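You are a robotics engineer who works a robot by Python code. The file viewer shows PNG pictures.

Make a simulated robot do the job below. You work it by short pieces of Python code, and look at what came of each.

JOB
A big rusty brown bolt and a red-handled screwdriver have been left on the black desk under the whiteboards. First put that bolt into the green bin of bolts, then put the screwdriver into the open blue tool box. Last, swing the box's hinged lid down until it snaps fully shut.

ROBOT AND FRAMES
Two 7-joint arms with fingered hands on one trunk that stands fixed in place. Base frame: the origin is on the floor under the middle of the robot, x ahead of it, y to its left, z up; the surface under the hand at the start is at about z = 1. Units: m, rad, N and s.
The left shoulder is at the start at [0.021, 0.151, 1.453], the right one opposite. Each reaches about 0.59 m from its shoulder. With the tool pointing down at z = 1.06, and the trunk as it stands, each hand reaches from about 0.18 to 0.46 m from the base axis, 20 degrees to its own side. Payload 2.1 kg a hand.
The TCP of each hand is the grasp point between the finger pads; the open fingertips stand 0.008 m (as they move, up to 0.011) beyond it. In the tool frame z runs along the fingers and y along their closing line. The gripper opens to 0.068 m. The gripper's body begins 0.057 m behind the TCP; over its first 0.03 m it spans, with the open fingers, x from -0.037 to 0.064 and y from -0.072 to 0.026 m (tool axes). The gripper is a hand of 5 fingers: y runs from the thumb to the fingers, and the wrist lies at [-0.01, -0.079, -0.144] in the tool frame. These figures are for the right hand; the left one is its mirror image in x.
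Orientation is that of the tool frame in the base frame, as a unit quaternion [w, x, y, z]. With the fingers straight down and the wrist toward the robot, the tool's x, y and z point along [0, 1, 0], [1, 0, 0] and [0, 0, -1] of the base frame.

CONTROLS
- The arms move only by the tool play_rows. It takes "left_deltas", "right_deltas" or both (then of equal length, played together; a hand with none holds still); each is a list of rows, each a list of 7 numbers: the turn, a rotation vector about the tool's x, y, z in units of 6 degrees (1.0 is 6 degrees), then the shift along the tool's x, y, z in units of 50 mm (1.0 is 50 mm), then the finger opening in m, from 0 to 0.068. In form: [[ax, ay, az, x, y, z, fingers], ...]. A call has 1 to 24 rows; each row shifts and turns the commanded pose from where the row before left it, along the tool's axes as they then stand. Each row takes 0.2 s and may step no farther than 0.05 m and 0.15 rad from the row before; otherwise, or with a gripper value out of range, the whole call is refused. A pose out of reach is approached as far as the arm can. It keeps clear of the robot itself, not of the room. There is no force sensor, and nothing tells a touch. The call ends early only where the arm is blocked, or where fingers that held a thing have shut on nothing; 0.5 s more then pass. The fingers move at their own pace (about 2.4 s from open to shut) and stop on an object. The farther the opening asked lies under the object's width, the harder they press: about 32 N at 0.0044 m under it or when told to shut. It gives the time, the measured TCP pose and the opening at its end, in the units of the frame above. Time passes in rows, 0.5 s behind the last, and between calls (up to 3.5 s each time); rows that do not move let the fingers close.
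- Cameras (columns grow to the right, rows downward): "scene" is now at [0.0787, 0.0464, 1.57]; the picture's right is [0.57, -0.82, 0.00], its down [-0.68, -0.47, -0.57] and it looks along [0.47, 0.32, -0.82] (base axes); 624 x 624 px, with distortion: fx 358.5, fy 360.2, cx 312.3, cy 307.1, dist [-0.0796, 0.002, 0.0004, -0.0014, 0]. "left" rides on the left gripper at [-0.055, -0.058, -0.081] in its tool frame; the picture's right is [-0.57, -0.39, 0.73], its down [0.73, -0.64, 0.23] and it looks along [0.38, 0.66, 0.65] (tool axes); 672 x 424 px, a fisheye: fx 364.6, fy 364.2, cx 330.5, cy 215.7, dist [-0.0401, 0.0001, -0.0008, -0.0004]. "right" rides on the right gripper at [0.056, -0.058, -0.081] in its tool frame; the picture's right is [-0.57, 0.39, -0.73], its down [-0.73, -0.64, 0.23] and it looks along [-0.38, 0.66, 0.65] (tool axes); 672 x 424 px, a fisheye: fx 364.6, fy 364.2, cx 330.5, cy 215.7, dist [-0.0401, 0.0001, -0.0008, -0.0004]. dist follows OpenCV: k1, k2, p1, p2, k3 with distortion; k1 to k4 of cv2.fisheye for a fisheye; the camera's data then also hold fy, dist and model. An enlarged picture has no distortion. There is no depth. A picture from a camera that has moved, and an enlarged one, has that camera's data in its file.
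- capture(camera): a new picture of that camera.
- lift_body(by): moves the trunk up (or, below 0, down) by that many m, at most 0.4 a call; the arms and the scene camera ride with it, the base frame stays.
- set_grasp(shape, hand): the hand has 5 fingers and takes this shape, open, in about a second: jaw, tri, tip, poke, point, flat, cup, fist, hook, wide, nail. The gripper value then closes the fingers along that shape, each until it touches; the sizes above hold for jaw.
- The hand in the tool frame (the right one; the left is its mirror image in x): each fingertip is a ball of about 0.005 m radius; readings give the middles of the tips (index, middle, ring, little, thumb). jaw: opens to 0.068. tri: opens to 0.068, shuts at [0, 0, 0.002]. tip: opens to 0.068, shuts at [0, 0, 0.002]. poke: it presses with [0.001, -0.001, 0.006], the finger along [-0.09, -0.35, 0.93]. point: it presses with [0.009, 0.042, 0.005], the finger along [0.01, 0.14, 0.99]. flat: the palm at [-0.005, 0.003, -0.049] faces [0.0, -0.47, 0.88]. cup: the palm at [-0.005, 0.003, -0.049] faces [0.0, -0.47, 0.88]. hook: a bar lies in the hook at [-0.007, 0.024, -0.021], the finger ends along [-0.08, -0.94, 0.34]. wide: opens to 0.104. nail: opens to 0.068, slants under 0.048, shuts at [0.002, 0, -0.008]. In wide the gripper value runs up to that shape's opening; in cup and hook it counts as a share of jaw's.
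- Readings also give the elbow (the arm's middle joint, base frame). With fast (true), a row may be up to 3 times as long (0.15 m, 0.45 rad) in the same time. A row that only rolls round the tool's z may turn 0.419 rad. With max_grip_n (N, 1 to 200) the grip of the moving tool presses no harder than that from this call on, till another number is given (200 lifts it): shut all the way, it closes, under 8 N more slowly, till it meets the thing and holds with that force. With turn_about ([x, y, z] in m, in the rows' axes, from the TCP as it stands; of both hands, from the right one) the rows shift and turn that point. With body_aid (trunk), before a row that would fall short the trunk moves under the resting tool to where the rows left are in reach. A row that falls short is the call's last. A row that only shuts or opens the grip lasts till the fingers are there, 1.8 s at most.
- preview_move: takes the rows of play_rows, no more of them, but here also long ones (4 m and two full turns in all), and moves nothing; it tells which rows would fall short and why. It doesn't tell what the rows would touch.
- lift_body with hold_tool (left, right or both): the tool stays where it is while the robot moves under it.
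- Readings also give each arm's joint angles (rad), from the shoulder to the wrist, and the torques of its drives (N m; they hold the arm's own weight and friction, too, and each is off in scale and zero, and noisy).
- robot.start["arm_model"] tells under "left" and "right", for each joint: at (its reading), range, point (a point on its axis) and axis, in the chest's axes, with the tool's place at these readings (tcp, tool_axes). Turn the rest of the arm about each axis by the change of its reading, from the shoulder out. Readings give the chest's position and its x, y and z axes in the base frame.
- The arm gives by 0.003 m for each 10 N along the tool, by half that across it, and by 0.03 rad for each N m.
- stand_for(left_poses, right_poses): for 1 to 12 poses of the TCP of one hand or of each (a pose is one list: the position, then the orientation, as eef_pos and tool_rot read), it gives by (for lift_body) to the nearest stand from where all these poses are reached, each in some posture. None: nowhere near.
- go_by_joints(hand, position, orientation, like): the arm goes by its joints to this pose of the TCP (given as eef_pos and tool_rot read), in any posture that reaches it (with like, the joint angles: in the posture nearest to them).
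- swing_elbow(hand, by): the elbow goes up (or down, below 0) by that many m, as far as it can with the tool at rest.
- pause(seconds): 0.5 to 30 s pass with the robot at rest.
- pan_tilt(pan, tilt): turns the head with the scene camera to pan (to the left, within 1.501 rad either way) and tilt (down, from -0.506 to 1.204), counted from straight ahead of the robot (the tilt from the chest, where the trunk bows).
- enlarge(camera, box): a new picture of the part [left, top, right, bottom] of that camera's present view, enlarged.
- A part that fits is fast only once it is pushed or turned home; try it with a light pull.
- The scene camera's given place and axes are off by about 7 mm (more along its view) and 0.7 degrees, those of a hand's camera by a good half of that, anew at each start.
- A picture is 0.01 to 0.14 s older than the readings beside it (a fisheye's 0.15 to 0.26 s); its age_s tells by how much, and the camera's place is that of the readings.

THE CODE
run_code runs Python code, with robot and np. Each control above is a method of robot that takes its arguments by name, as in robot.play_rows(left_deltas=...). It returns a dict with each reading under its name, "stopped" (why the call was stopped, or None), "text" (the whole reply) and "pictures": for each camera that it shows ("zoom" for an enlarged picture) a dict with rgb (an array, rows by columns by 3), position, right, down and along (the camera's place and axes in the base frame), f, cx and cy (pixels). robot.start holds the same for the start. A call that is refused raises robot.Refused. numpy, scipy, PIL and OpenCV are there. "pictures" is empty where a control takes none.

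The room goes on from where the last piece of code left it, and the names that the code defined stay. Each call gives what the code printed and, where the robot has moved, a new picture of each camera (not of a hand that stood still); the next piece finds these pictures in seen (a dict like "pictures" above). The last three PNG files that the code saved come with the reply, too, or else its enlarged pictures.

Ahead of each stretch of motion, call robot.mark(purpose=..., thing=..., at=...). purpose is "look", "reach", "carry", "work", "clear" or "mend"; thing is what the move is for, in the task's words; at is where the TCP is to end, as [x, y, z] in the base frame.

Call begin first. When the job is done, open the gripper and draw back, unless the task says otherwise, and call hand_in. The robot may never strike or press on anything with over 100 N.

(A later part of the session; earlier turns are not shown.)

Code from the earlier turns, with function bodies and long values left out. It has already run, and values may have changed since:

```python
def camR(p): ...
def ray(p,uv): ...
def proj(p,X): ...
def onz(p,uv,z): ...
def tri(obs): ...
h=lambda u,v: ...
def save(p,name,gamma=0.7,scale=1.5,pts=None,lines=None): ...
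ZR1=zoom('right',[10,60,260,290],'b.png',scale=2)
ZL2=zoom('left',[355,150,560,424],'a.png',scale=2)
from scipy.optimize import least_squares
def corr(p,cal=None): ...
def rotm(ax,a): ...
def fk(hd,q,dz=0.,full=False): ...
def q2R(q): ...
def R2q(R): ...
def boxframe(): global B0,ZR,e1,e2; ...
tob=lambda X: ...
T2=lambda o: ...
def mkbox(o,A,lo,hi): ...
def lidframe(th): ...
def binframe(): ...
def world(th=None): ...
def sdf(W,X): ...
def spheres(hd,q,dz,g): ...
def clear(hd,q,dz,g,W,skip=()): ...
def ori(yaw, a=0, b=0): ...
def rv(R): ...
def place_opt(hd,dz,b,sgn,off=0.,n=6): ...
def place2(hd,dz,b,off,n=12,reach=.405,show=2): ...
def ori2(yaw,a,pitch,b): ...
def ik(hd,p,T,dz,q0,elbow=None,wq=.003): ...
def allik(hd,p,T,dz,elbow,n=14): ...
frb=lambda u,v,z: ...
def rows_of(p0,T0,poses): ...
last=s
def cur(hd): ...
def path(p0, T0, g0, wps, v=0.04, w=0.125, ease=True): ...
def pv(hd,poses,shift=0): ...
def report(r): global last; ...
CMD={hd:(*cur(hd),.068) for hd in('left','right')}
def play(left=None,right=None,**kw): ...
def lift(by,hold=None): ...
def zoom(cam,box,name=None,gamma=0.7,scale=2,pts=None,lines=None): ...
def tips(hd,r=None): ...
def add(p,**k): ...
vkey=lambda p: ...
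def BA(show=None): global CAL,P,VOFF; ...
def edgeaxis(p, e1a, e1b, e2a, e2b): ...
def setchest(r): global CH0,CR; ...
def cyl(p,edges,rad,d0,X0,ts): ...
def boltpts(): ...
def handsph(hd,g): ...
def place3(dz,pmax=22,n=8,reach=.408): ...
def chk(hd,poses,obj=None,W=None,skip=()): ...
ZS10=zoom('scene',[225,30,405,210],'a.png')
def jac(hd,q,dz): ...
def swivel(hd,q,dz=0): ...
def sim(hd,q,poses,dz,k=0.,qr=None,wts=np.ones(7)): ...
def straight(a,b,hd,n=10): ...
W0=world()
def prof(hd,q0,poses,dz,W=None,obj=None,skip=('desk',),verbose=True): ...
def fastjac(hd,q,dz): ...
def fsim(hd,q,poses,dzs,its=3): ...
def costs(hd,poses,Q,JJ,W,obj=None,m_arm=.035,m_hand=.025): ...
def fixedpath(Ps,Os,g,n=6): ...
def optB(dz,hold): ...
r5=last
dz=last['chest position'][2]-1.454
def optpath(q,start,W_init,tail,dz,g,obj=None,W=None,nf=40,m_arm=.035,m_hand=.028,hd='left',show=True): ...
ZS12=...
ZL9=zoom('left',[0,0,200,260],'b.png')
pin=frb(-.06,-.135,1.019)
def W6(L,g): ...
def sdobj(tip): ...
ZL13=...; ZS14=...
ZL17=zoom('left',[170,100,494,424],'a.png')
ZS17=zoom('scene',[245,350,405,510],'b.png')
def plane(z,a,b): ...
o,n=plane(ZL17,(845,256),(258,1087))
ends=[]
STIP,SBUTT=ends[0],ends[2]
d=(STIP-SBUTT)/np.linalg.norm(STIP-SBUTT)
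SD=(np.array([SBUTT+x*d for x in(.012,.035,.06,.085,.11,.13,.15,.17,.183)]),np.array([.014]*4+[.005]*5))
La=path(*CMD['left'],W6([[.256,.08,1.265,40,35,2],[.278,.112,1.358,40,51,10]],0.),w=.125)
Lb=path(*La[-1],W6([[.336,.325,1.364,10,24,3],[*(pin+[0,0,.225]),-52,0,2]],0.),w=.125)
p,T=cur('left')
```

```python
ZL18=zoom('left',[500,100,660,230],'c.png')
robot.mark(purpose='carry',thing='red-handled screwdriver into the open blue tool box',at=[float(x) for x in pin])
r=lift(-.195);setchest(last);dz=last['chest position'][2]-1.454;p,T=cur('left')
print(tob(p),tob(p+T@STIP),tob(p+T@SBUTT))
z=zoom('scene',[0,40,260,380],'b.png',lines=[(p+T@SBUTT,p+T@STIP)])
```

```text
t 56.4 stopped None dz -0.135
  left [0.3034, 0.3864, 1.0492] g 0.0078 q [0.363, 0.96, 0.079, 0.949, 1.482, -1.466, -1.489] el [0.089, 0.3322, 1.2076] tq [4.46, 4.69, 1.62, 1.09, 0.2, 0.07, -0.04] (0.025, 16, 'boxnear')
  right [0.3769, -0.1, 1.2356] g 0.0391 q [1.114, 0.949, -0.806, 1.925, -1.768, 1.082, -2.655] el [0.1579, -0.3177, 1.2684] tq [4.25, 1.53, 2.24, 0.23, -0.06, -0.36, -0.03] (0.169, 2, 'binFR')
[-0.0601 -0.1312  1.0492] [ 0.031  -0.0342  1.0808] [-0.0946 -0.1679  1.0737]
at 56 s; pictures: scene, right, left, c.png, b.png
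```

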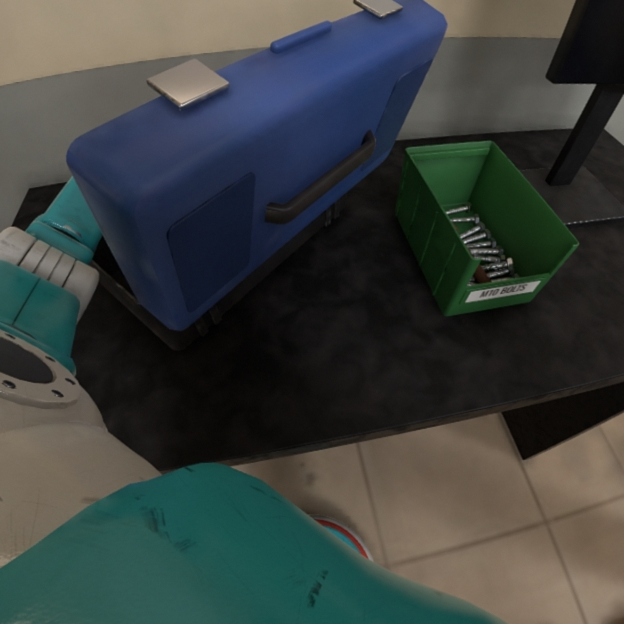

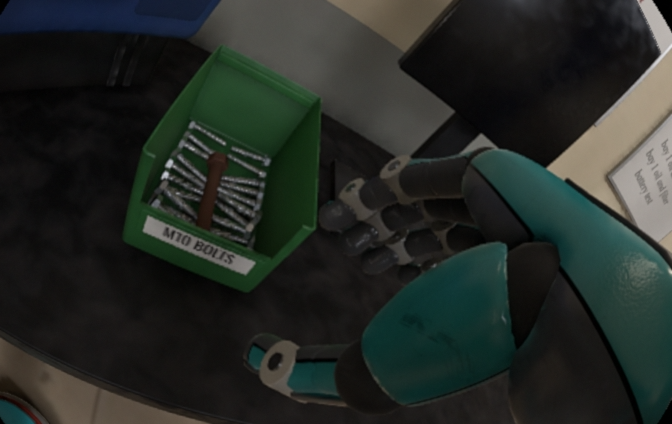

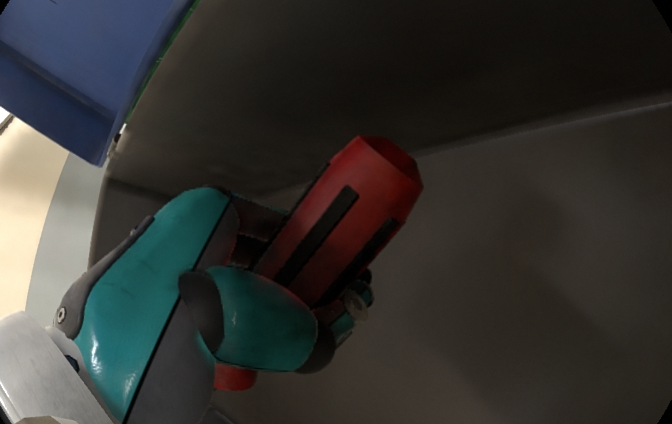

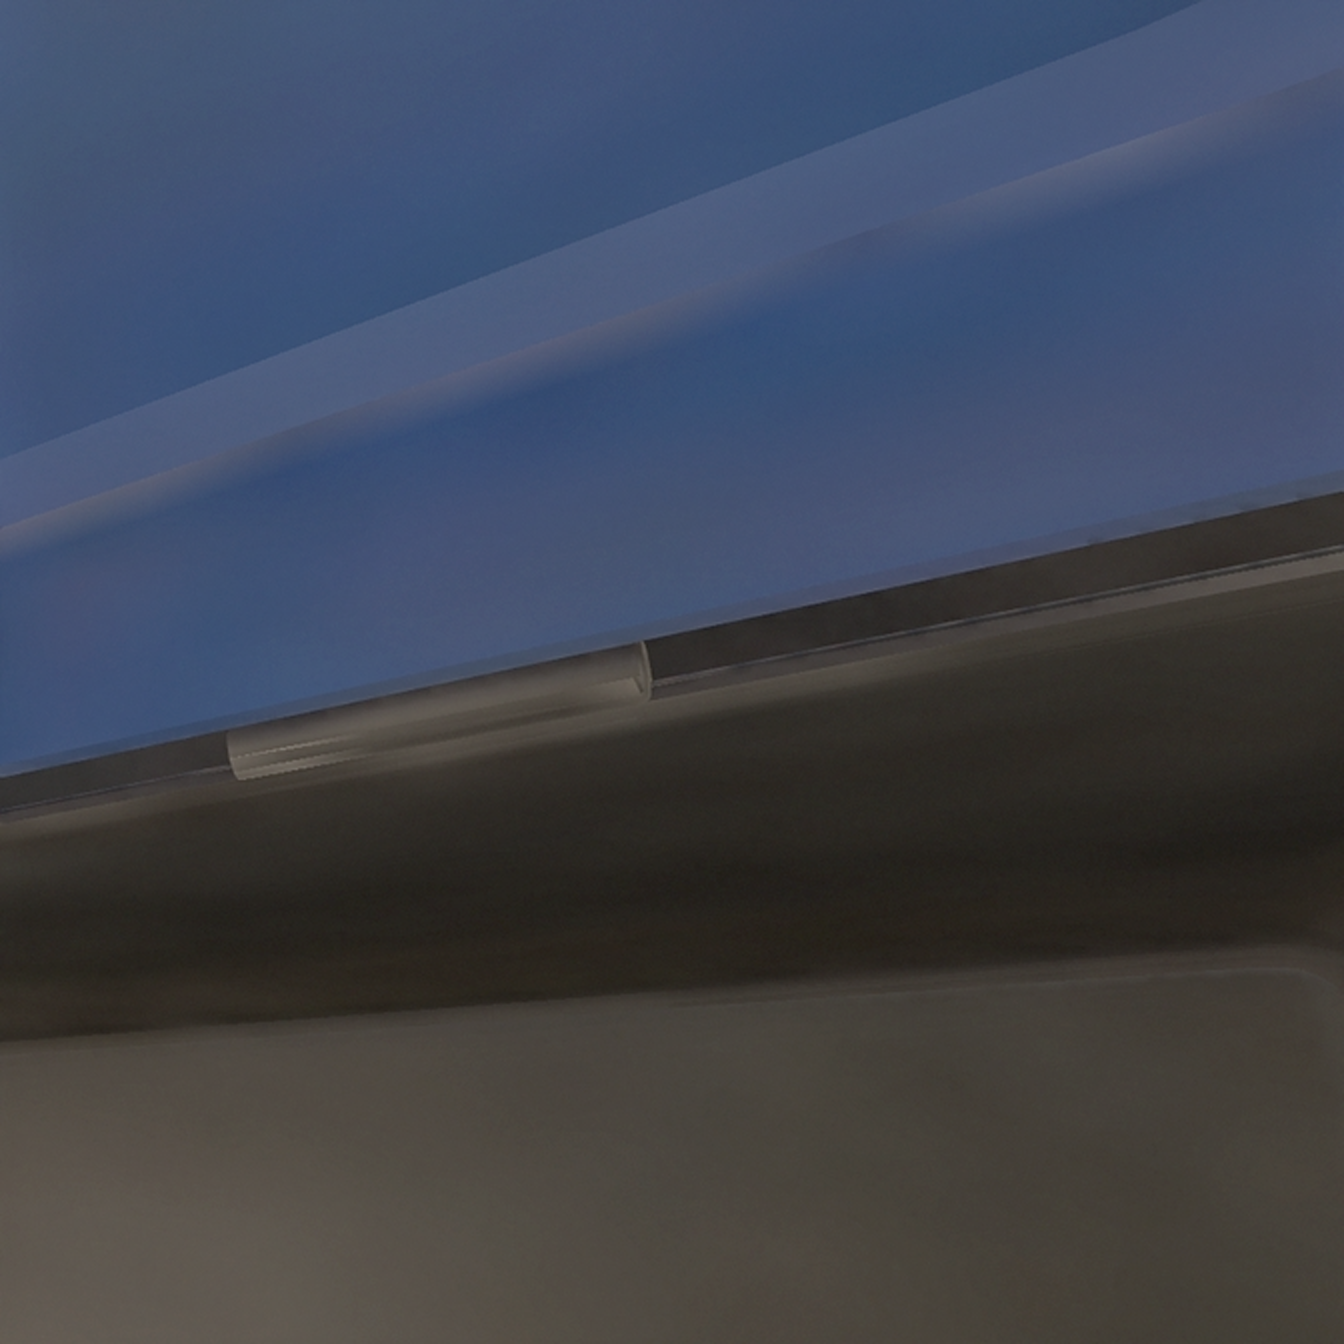

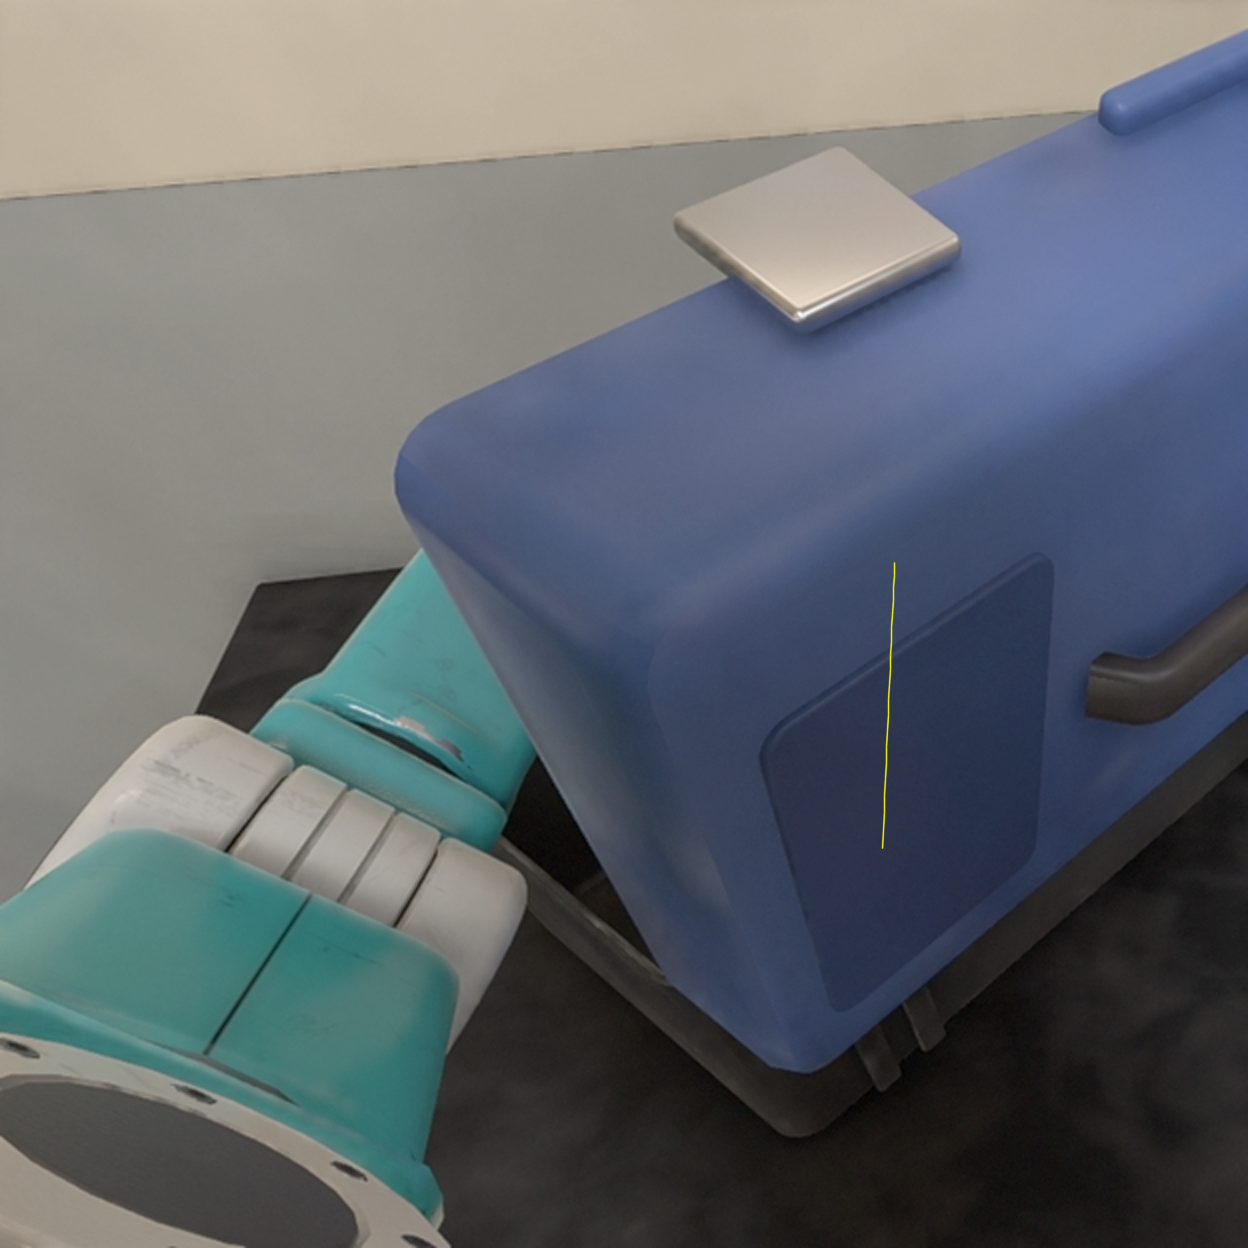

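```python
for a,b,u in((0,0,-.06),(-8,-3,-.06),(-12,-3,-.065)):
    pin=frb(u,-.133,1.017);Tin=ori(-52,a,b)
    L5=path(*CMD['left'],[(pin,Tin,0.)],v=.014,w=.08);print(prof('left',last['left_joint angles'],L5,dz,obj=SD),pv('left',L5))
print('hinge',[tob(T2(o)[0]) for o in([(ZL18,232,748),(ZL2,993,678)],[(ZL18,648,665),(ZL2,1116,804)])])
```

```text
[0.303 0.386 1.044] [ 0.38  0.95  0.06  0.91  1.47 -1.46 -1.52] el [0.094 0.327 1.209] 51 (0.023, 16, 'boxnear')  obj 0.022 boxfront
[0.303 0.385 1.033] [ 0.42  0.92  0.04  0.83  1.46 -1.45 -1.56] el [0.1   0.324 1.208] 50 (0.016, 23, 'lid')  obj 0.022 boxfront
[0.303 0.385 1.022] [ 0.47  0.9   0.01  0.74  1.44 -1.45 -1.61] el [0.107 0.32  1.207] 49 (0.008, 23, 'lid')  obj 0.023 boxfront
[0.303 0.385 1.017] [ 0.5   0.89 -0.01  0.69  1.43 -1.44 -1.64] el [0.112 0.318 1.208] 49 (0.003, 23, 'lid')  obj 0.023 boxfront
(array([ 0.5002,  0.8857, -0.0099,  0.6905,  1.4267, -1.4438, -1.6415]), (0.003, 23, 'lid'), np.float64(0.55)) every row is in reach
[0.303 0.386 1.044] [ 0.39  0.95  0.04  0.91  1.46 -1.46 -1.49] el [0.095 0.327 1.21 ] 51 (0.022, 23, 'lid')  obj 0.022 boxfront
[0.303 0.385 1.033] [ 0.46  0.93 -0.02  0.84  1.4  -1.47 -1.5 ] el [0.104 0.324 1.21 ] 51 (0.012, 23, 'lid')  obj 0.023 boxfront
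[0.303 0.385 1.022] [ 0.53  0.9  -0.08  0.76  1.34 -1.46 -1.51] el [0.115 0.319 1.211] 50 (0.001, 23, 'lid')  obj 0.024 boxfront
[0.303 0.385 1.017] [ 0.58  0.88 -0.12  0.71  1.31 -1.46 -1.52] el [0.121 0.316 1.212] 50 (-0.006, 23, 'lid')  obj 0.025 boxfront
(array([ 0.5754,  0.8812, -0.117 ,  0.7051,  1.3142, -1.4624, -1.522 ]), (-0.006, 23, 'lid'), np.float64(0.54)) every row is in reach
[0.303 0.386 1.044] [ 0.38  0.95  0.04  0.93  1.45 -1.46 -1.48] el [0.094 0.328 1.21 ] 52 (0.023, 23, 'lid')  obj 0.022 boxfront
[0.301 0.386 1.033] [ 0.43  0.94 -0.02  0.89  1.39 -1.46 -1.46] el [0.101 0.325 1.21 ] 53 (0.016, 23, 'lid')  obj 0.024 boxfront
[0.299 0.385 1.022] [ 0.49  0.91 -0.09  0.85  1.32 -1.46 -1.44] el [0.109 0.321 1.209] 53 (0.007, 23, 'lid')  obj 0.025 boxfront
[0.298 0.385 1.017] [ 0.52  0.9  -0.13  0.82  1.28 -1.46 -1.43] el [0.114 0.318 1.209] 53 (0.001, 23, 'lid')  obj 0.025 boxback
(array([ 0.5188,  0.8993, -0.1281,  0.8153,  1.2848, -1.4591, -1.4334]), (0.001, 23, 'lid'), np.float64(0.54)) every row is in reach
hinge [array([-0.0921, -0.2097,  1.1252]), array([-0.1317, -0.2109,  1.1209])]
at 56 s; pictures: scene
```

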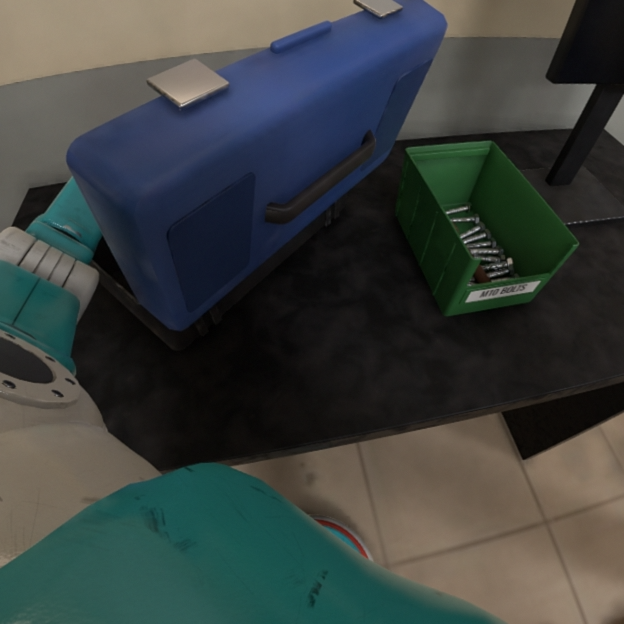

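```python
def each(hd,q,dz,g,W):
    p,T,J,X,r=spheres(hd,q,dz,g);d=sdf(W,X+[.0035,.0025,0])-r[:,None];return {k:(round(float(d[:,j].min()),3),int(d[:,j].argmin())) for j,k in enumerate(W) if d[:,j].min()<.04}
for yw,a,b,u,v,zz in((-52,0,8,-.07,-.133,1.018),(-52,-8,8,-.075,-.133,1.018),(-50,-10,8,-.082,-.135,1.018),(-50,-12,10,-.082,-.133,1.018),(-50,-15,6,-.09,-.135,1.018)):
    pin=frb(u,v,zz);Tin=ori(yw,a,b)
    L5=path(*CMD['left'],[(pin,Tin,0.)],v=.014,w=.08);q=sim('left',last['left_joint angles'],L5,dz)[-1];print((yw,a,b,u,v),fk('left',q,dz)[2][3],each('left',q,dz,.04,W0),tob(pin+Tin@STIP),tob(pin+Tin@SBUTT))
```

```text
(-52, 0, 8, -0.07, -0.133) [0.068  0.3246 1.1929] {'boxback': (0.031, 5), 'boxnear': (0.004, 26), 'lid': (0.036, 24), 'desk': (0.01, 0)} [ 0.0188 -0.0392  1.0628] [-0.1062 -0.1712  1.0372]
(-52, -8, 8, -0.075, -0.133) [0.0628 0.3283 1.1966] {'boxback': (0.029, 5), 'boxnear': (0.011, 26), 'lid': (0.039, 25), 'desk': (0.007, 0)} [ 0.0181 -0.0439  1.0637] [-0.1094 -0.1731  1.0365]
(-50, -10, 8, -0.082, -0.135) [0.053  0.3303 1.1969] {'boxback': (0.027, 5), 'boxnear': (0.008, 16), 'desk': (0.006, 0)} [ 0.0091 -0.0438  1.0637] [-0.1146 -0.1767  1.0363]
(-50, -12, 10, -0.082, -0.133) [0.0499 0.3312 1.1975] {'boxback': (0.028, 5), 'boxnear': (0.007, 16), 'desk': (0.005, 0)} [ 0.0097 -0.0448  1.0681] [-0.1148 -0.1754  1.0343]
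(-50, -15, 6, -0.09, -0.135) [0.0536 0.3331 1.2013] {'boxback': (0.027, 5), 'boxnear': (0.008, 16), 'desk': (0.004, 0)} [ 0.0041 -0.0448  1.0593] [-0.1206 -0.1777  1.0374]
at 56 s; pictures: none, as the robot has not moved
```

```python
pin=frb(-.078,-.131,1.021);Tin=ori(-52,-12,5)
L5=path(*CMD['left'],[(pin,Tin,0.)],v=.013,w=.08);q=sim('left',last['left_joint angles'],L5,dz)[-1];cl=each('left',q,dz,.045,W0);print(cl,pv('left',L5))
if min(v[0] for k,v in cl.items() if k!='desk')>.012:
    robot.mark(purpose='carry',thing='red-handled screwdriver into the open blue tool box',at=[float(x) for x in pin])
    r=play(left=L5)
    if r['stopped'] is None:
        robot.mark(purpose='clear',thing='red-handled screwdriver',at=[float(x) for x in pin])
        r=play(left=[(pin,Tin,.046)]);print(last['left_fingertips'])
        z=zoom('left',[170,80,560,424],'a.png')
```

```text
{'boxback': (0.03, 5), 'boxnear': (0.017, 16), 'lid': (0.034, 24), 'desk': (0.007, 1)} every row is in reach
t 58.2 stopped None dz -0.135
  left [0.2848, 0.3851, 1.0211] g 0.0079 q [0.171, 0.974, 0.054, 1.183, 1.346, -1.342, -1.353] el [0.0694, 0.3316, 1.2005] tq [3.55, 5.28, 2.22, 0.95, 0.15, 0.02, 0.0] (0.014, 16, 'boxnear')
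  right [0.3771, -0.1, 1.2351] g 0.0391 q [1.112, 0.949, -0.808, 1.923, -1.768, 1.08, -2.655] el [0.1579, -0.3177, 1.2684] tq [4.63, 1.64, 2.41, 0.51, -0.02, -0.27, 0.01] (0.161, 2, 'binFR')
  err left [-0.0008 -0.0029  0.0001] [-0.11  0.01 -0.38]
t 59.7 stopped None dz -0.135
  left [0.285, 0.3859, 1.0206] g 0.0449 q [0.175, 0.972, 0.051, 1.178, 1.346, -1.34, -1.356] el [0.0679, 0.3304, 1.1987] tq [3.01, 4.9, 2.11, 1.05, 0.1, 0.04, 0.01] (0.01, 0, 'desk')
  right [0.3767, -0.0983, 1.2347] g 0.0391 q [1.112, 0.949, -0.808, 1.922, -1.768, 1.08, -2.656] el [0.1579, -0.3177, 1.2684] tq [4.72, 1.61, 2.44, 0.63, -0.02, -0.26, 0.03] (0.161, 2, 'binFR')
  err left [-0.0006 -0.0021 -0.0004] [ 0.01  0.04 -0.24]
[[-0.0049, 0.028, 0.0017], [0.0069, 0.028, 0.0035], [0.018, 0.0279, 0.0002], [0.0289, 0.0295, -0.0081], [-0.0003, -0.0276, 0.0021]]
at 60 s; pictures: scene, left, a.png
```

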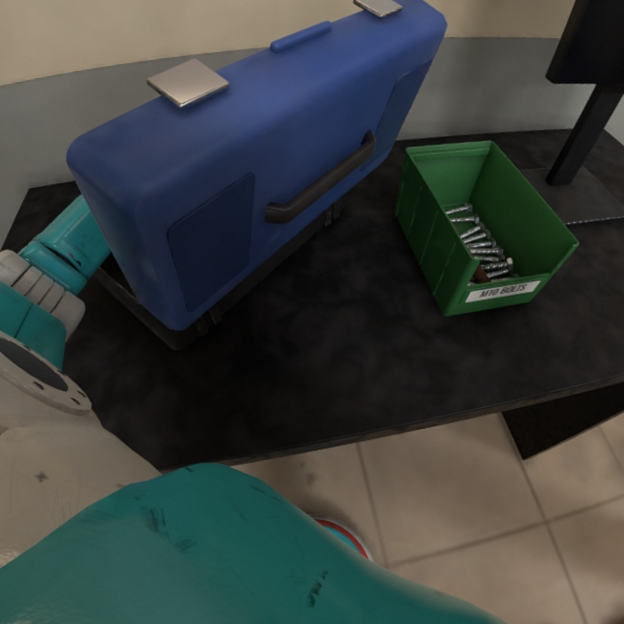

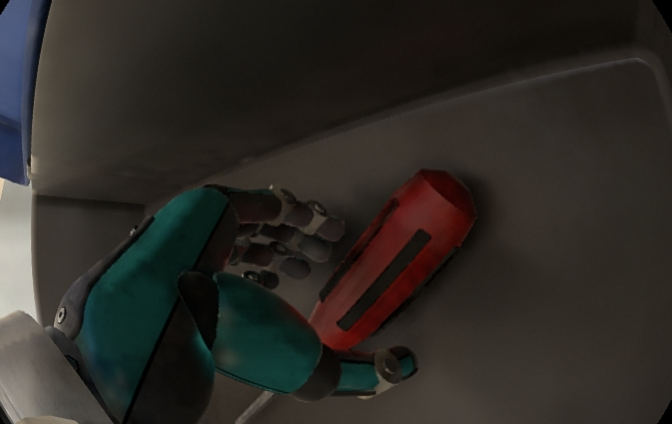

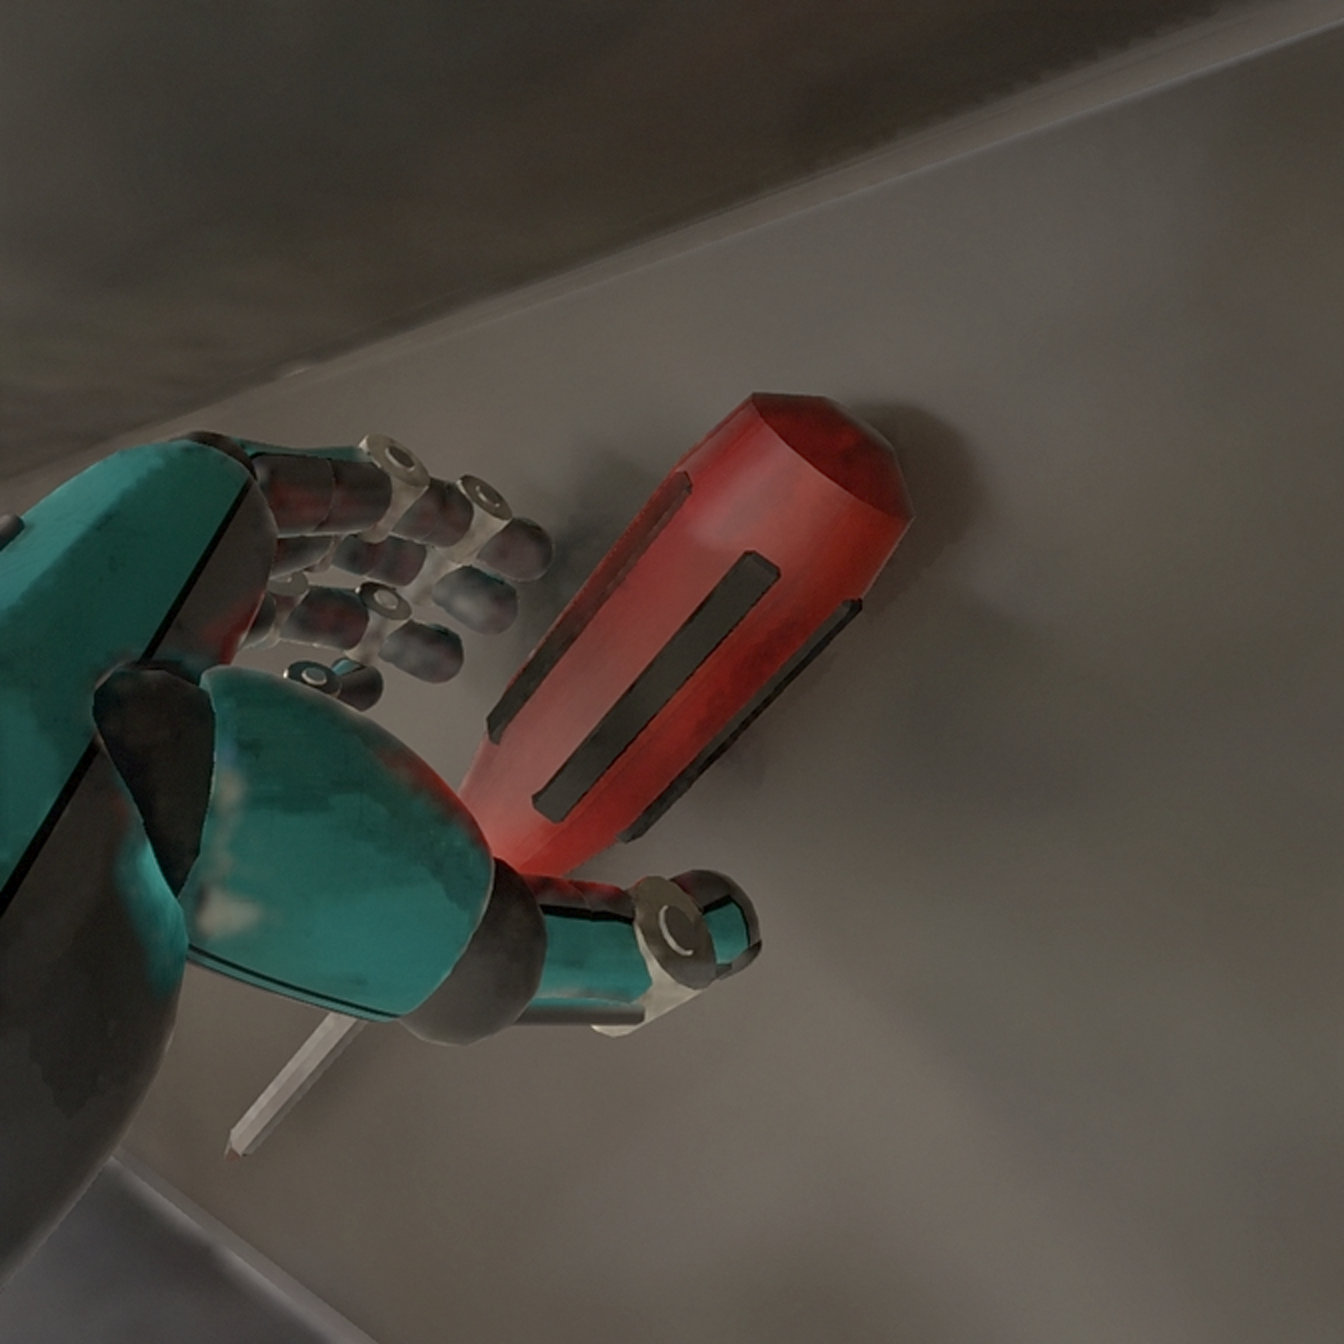

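```python
VH=-.2103;ZRIM=1.123;TH0=np.radians(104.7)
def tol(X,th=None):
    o,L=lidframe(TH0 if th is None else th);return (X-o)@L
for k in('fA','fB','fC','fD','nA','nB','nC','nD'):print(k,tol(P[k]))
print('catch',tol(P['c1'],0),tol(P['c4'],0))
for n,o in{'foot':[(ZS10,198,711),(ZL9,399,1205),(ZL13,1050,1240)],'footlow':[(ZS10,192,841),(ZS12,435,456),(ZL9,556,1229)],'farfoot':[(ZS10,1028,198),(ZS12,807,64),(ZR1,815,421)],'panel far low':[(ZS10,952,614),(ZL9,999,706)],'panel near top':[(ZL13,778,1200),(ZS12,413,397),(ZR1,48,623)],'panel far top':[(ZL13,1239,265),(ZS14,826,460)]}.items():
    X,e=T2(o);print(n,tol(X),e)
E=[(ZS10,(420,640),(990,292)),(ZS10,(430,832),(990,462)),(ZL9,(650,535),(410,1125)),(ZL9,(790,630),(615,1125)),(ZL13,(1150,1160),(1340,705)),(ZL13,(1270,1245),(1342,1020)),(ZS12,(520,388),(770,137)),(ZS12,(545,432),(800,170)),(ZR1,(290,616),(760,464)),(ZR1,(340,655),(790,498))]
o_,L_=lidframe(TH0);ls=[]
for zz,a,b in E:
    for uv in(a,b):
        o,d=ray(corr(zz),h(*uv));o=tol(o)[1:];d=(d@L_)[1:];d/=np.linalg.norm(d);ls.append((o,np.array([-d[1],d[0]])))
f=lambda x:[abs((x[:2]-o)@n)-np.hypot(x[2]*n[0],x[3]*n[1]) for o,n in ls]
o=least_squares(f,[.102,.07,.01,.006]);print('handle r,t,half widths',o.x,o.fun.round(4))
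```

```text
fA [ 0.1298  0.2176 -0.0086]
fB [0.1312 0.2163 0.0232]
fC [0.0923 0.2166 0.0235]
fD [ 0.0924  0.2156 -0.0089]
nA [-0.093   0.2162 -0.0089]
nB [-0.0931  0.2165  0.0231]
nC [-0.1313  0.2163  0.0235]
nD [-0.1311  0.2158 -0.0086]
catch [0.134  0.2101 0.0004] [-0.1339  0.2104  0.0008]
foot [-0.0827  0.1162  0.0555] [0.0028, 0.0018, 0.0035]
footlow [-0.0834  0.0979  0.0587] [0.0006, 0.0006, 0.001]
farfoot [0.0833 0.1178 0.0574] [0.0008, 0.0008, 0.0007]
panel far low [0.1007 0.0466 0.0585] [0.001, 0.001]
panel near top [-0.101   0.1707  0.0583] [0.0008, 0.0021, 0.0018]
panel far top [0.0995 0.1732 0.0584] [0.0006, 0.0006]
handle r,t,half widths [0.1078 0.0695 0.0111 0.0062] [-0.0004  0.      0.0014  0.0014 -0.0012 -0.0014  0.0007  0.0009  0.0022  0.0028 -0.0018 -0.0037 -0.001  -0.001   0.0014  0.0016 -0.0006 -0.0003 -0.0005
 -0.0003]
at 60 s; pictures: none, as the robot has not moved
```

```python
YB=np.degrees(np.arctan2(e1[1],e1[0]))
def world(th=None):
    th=TH0 if th is None else th;W=dict(W0);o,L=lidframe(th)
    W['lid']=mkbox(o,L,[-.199,.004,0],[.199,.211,.057]);W['handle']=mkbox(o,L,[-.08,.097,.05],[.08,.119,.076])
    W['latchn']=mkbox(o,L,[-.132,.21,-.01],[-.092,.217,.024]);W['latchf']=mkbox(o,L,[.092,.21,-.01],[.132,.217,.024]);W['lidlip']=mkbox(o,L,[-.04,.21,0],[.04,.218,.012])
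    return W
W0=world();WL={k:v for k,v in W0.items() if k.startswith(('box','lid','handle','latch'))}
def hpose(thd,u=-.048,a=0,b=20,t=.068,r=.108,back=0):
    o,L=lidframe(np.radians(thd));return o+L@[u,r,t+back],ori(YB-90,-thd+a,b)
setchest(r5)
for dz_ in(-.06,0,.05):
  for a,b in((0,20),(-10,25),(10,25)):
    for el in([.1,.1,1.2],[.1,.3,1.5]):
        q,e=ik('left',*hpose(104.7,a=a,b=b),dz_,[.3,.3,-.8,1.8,-1,-1.5,-1.8],np.array(el),wq=.001)
        ths=np.linspace(104.7,0,16);poses=[(*hpose(t_,a=a,b=b),.02) for t_ in ths];Q,_=fsim('left',q,poses,dz_)
        cl=[]
        for q_,t_ in zip(Q,ths):
            p_,T_,J,X,r_=spheres('left',q_,dz_,.02);cl.append((sdf(world(np.radians(t_)),X[12:]).min(1)-r_[12:]).min())
        print(dz_,a,b,'err %.3f'%e,'sw',swivel('left',Q[0]),swivel('left',Q[-1]),'min',Q.min(0).round(2),'max',Q.max(0).round(2),'cl %.3f at %d'%(min(cl),ths[np.argmin(cl)]))
```

```text
-0.06 0 20 err 0.000 sw -9 143 min [ 0.08 -0.21 -0.28  0.24 -1.29 -2.27 -2.87] max [ 1.24  0.8   1.15  2.2  -0.27 -1.63 -2.16] cl 0.033 at 6
-0.06 0 20 err 0.001 sw 21 158 min [ 0.25  0.2  -0.6   0.23 -0.97 -2.32 -2.67] max [ 1.17  0.83  0.8   2.2   0.21 -1.94 -1.97] cl 0.030 at 0
-0.06 -10 25 err 0.000 sw -9 -46 min [-0.   -0.22 -0.3   0.76 -1.41 -2.2  -2.95] max [ 1.1   0.58  1.15  2.25 -0.26 -1.49 -2.15] cl 0.031 at 0
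-0.06 -10 25 err 0.001 sw 30 -13 min [ 0.26  0.33 -0.75  0.76 -0.99 -2.22 -2.62] max [ 0.9   0.7   0.74  2.25  0.39 -2.02 -1.94] cl 0.023 at 104
-0.06 10 25 err 0.000 sw -10 81 min [ 0.07 -0.21 -0.24 -0.68 -1.1  -2.35 -2.87] max [ 1.65  1.71  1.67  2.26 -0.24 -1.65 -1.94] cl 0.030 at 6
-0.06 10 25 err 0.001 sw 19 16 min [ 0.22  0.18 -0.53 -0.76 -2.56 -2.37 -2.71] max [ 1.49  3.17  2.89  2.26  0.27 -1.78  0.16] cl 0.026 at 6
0 0 20 err 0.000 sw -8 103 min [ 0.03 -0.14 -0.28 -2.75 -1.26 -2.12 -2.99] max [ 2.18  1.94  0.96  2.11  0.   -0.3  -1.88] cl 0.033 at 6
0 0 20 err 0.001 sw 35 146 min [ 0.25  0.34 -0.84 -2.33 -0.71 -2.03 -3.71] max [ 2.74  1.18  0.46  2.11  0.78 -0.93 -1.56] cl 0.005 at 104
0 -10 25 err 0.000 sw -8 -28 min [-0.03 -0.13 -0.29  0.44 -1.41 -2.04 -2.82] max [ 0.94  0.7   0.97  2.15  0.09 -1.43 -1.86] cl 0.031 at 0
0 -10 25 err 0.001 sw 42 23 min [ 0.16  0.39 -0.99  0.45 -0.77 -2.02 -2.65] max [ 0.8   0.85  0.36  2.15  1.01 -1.68 -1.56] cl -0.000 at 104
0 10 25 err 0.000 sw -9 152 min [-0.02 -0.13 -0.24 -0.17 -1.07 -2.18 -2.82] max [ 1.29  0.91  1.    2.18  0.38 -1.51 -2.04] cl 0.030 at 13
0 10 25 err 0.001 sw 41 -161 min [ 0.2   0.46 -0.87 -0.1  -0.46 -2.02 -2.86] max [ 1.18  0.91  0.39  2.18  1.14 -1.77 -1.51] cl -0.015 at 104
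0.05 0 20 err 0.000 sw -7 -1 min [ 0.02 -0.11 -0.27  0.36 -1.26 -2.07 -2.76] max [ 0.84  0.69  0.83  1.99  0.6  -1.45 -1.65] cl 0.033 at 13
0.05 0 20 err 0.002 sw 69 78 min [ 0.36  0.43 -1.48  0.36 -0.08 -2.02 -2.6 ] max [ 0.87  1.33 -0.37  1.98  1.96 -1.04 -0.96] cl -0.028 at 104
0.05 -10 25 err 0.000 sw -8 -12 min [-0.04 -0.1  -0.29  0.3  -1.44 -1.82 -2.86] max [ 0.81  0.72  0.82  2.02  0.37 -1.34 -1.6 ] cl 0.031 at 6
0.05 -10 25 err 0.001 sw 67 73 min [ 0.49  0.39 -1.48  0.3  -0.29 -2.02 -2.74] max [ 0.84  1.36 -0.7   2.02  1.86 -0.91 -1.08] cl -0.027 at 97
0.05 10 25 err 0.000 sw -9 177 min [-0.04 -0.1  -0.23 -1.07 -1.07 -1.97 -3.3 ] max [ 1.26  1.29  0.85  2.05  0.58 -1.37 -1.83] cl 0.031 at 20
0.05 10 25 err 0.000 sw 94 -75 min [ 0.93  0.34 -1.92 -1.09  0.37 -2.29 -3.02] max [ 1.24  1.43 -1.41  2.05  2.66 -0.8  -0.64] cl -0.004 at 104
at 60 s; pictures: none, as the robot has not moved
```

```python
def hpose(thd,u=-.055,a=-10,b=28,psi=0,t=.068,r=.108,back=0):
    o,L=lidframe(np.radians(thd));return o+L@[u,r,t+back],rotm(e1,np.radians(thd))@ori(YB-90+psi,a,b)
for dz_ in(0.02,.04,.06):
  for a,b,psi in((-10,28,0),(-5,28,10),(0,28,15),(-5,22,15),(0,33,10)):
        q,e=ik('left',*hpose(104.7,a=a,b=b,psi=psi),dz_,[.3,.3,-.8,1.8,-1,-1.5,-1.8],np.array([.08,.14,1.22]),wq=.001)
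        ths=np.linspace(104.7,0,16);poses=[(*hpose(t_,a=a,b=b,psi=psi),.02) for t_ in ths];Q,_=fsim('left',q,poses,dz_)
        cl=[]
        for q_,t_ in zip(Q,ths):
            p_,T_,J,X,r_=spheres('left',q_,dz_,.02);cl.append((sdf(world(np.radians(t_)),X[12:]).min(1)-r_[12:]).min())
        print(dz_,a,b,psi,'sw',swivel('left',Q[0]),swivel('left',Q[-1]),'min',Q.min(0).round(2),'max',Q.max(0).round(2),'cl %.3f at %d'%(min(cl),ths[np.argmin(cl)]))
for a,b,psi in((-10,28,0),(-5,28,10),(-5,22,15)):
    p_,T_=hpose(0,a=a,b=b,psi=psi)
    for g in(.04,.02):print((a,b,psi),g,[(tol(p_+T_@x,0)[1:]-[.108,.0695]).round(4).tolist() for x in handsph('left',g)[:5,:3]])
```

```text
0.02 -10 28 0 sw 6 -6 min [-0.05  0.08 -0.48  0.43 -1.25 -1.92 -2.82] max [ 0.78  0.75  0.77  2.17  0.52 -1.55 -1.76] cl 0.030 at 0
0.02 -5 28 10 sw 6 0 min [-0.09  0.1  -0.47  0.52 -1.24 -1.83 -2.62] max [ 0.69  0.75  0.76  2.21  0.68 -1.46 -1.61] cl 0.030 at 0
0.02 0 28 15 sw 6 3 min [-0.13  0.12 -0.45  0.42 -1.2  -1.77 -2.58] max [ 0.7   0.79  0.74  2.24  0.81 -1.39 -1.55] cl 0.030 at 0
0.02 -5 22 15 sw 6 -4 min [-0.05  0.08 -0.48  0.52 -1.28 -1.85 -2.49] max [ 0.73  0.73  0.76  2.17  0.58 -1.5  -1.45] cl 0.032 at 0
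0.02 0 33 10 sw 5 -176 min [-0.15  0.13 -0.43  0.23 -1.15 -1.76 -2.78] max [ 0.77  0.85  0.75  2.26  0.88 -1.37 -1.7 ] cl 0.029 at 6
0.04 -10 28 0 sw 6 175 min [-0.06  0.07 -0.48 -0.16 -1.26 -1.81 -3.01] max [ 1.05  0.9   0.7   2.11  0.61 -1.4  -1.66] cl 0.030 at 6
0.04 -5 28 10 sw 6 -176 min [-0.11  0.09 -0.47  0.15 -1.26 -1.7  -2.77] max [ 0.83  0.83  0.68  2.15  0.79 -1.41 -1.51] cl 0.030 at 6
0.04 0 28 15 sw 6 -180 min [-0.14  0.11 -0.45 -0.41 -1.23 -1.64 -2.94] max [ 1.14  0.97  0.66  2.17  0.92 -1.34 -1.46] cl 0.030 at 6
0.04 -5 22 15 sw 6 -180 min [-0.07  0.07 -0.48  0.17 -1.29 -1.74 -2.61] max [ 0.85  0.81  0.68  2.11  0.67 -1.45 -1.35] cl 0.032 at 6
0.04 0 33 10 sw 5 22 min [-0.17  0.12 -0.43  0.82 -1.18 -1.78 -2.56] max [ 0.42  0.7   0.72  2.19  1.16 -1.32 -1.61] cl 0.029 at 6
0.06 -10 28 0 sw 6 9 min [-0.07  0.05 -0.48  0.48 -1.26 -1.69 -2.83] max [ 0.6   0.72  0.63  2.04  0.76 -1.46 -1.56] cl 0.030 at 6
0.06 -5 28 10 sw 6 18 min [-0.12  0.08 -0.47  0.76 -1.28 -1.66 -2.54] max [ 0.44  0.69  0.59  2.08  0.99 -1.36 -1.41] cl 0.030 at 6
0.06 0 28 15 sw 5 18 min [-0.15  0.09 -0.45  0.31 -1.25 -1.53 -2.66] max [ 0.62  0.79  0.57  2.11  1.07 -1.3  -1.36] cl 0.030 at 6
0.06 -5 22 15 sw 6 15 min [-0.08  0.05 -0.48  0.81 -1.3  -1.71 -2.39] max [ 0.48  0.65  0.64  2.05  0.88 -1.4  -1.25] cl 0.032 at 6
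0.06 0 33 10 sw 5 -171 min [-0.18  0.11 -0.43 -0.28 -1.21 -1.51 -3.1 ] max [ 1.03  0.88  0.56  2.12  1.1  -1.27 -1.51] cl 0.029 at 6
(-10, 28, 0) 0.04 [[-0.024, -0.0094], [-0.0247, -0.0052], [-0.0261, 0.0025], [-0.0284, 0.0158], [0.0248, 0.002]]
(-10, 28, 0) 0.02 [[-0.0141, -0.0077], [-0.0149, -0.0035], [-0.0162, 0.0042], [-0.0186, 0.0175], [0.0149, 0.0002]]
(-5, 28, 10) 0.04 [[-0.0247, -0.0073], [-0.0233, -0.003], [-0.0225, 0.0047], [-0.0229, 0.0182], [0.0247, -0.0002]]
(-5, 28, 10) 0.02 [[-0.0149, -0.0064], [-0.0135, -0.0022], [-0.0127, 0.0056], [-0.0131, 0.0191], [0.0149, -0.0011]]
(-5, 22, 15) 0.04 [[-0.0245, -0.007], [-0.0221, -0.0038], [-0.0203, 0.003], [-0.02, 0.016], [0.0242, -0.0002]]
(-5, 22, 15) 0.02 [[-0.0149, -0.0061], [-0.0124, -0.003], [-0.0107, 0.0039], [-0.0103, 0.0169], [0.0146, -0.0011]]
at 60 s; pictures: none, as the robot has not moved
```

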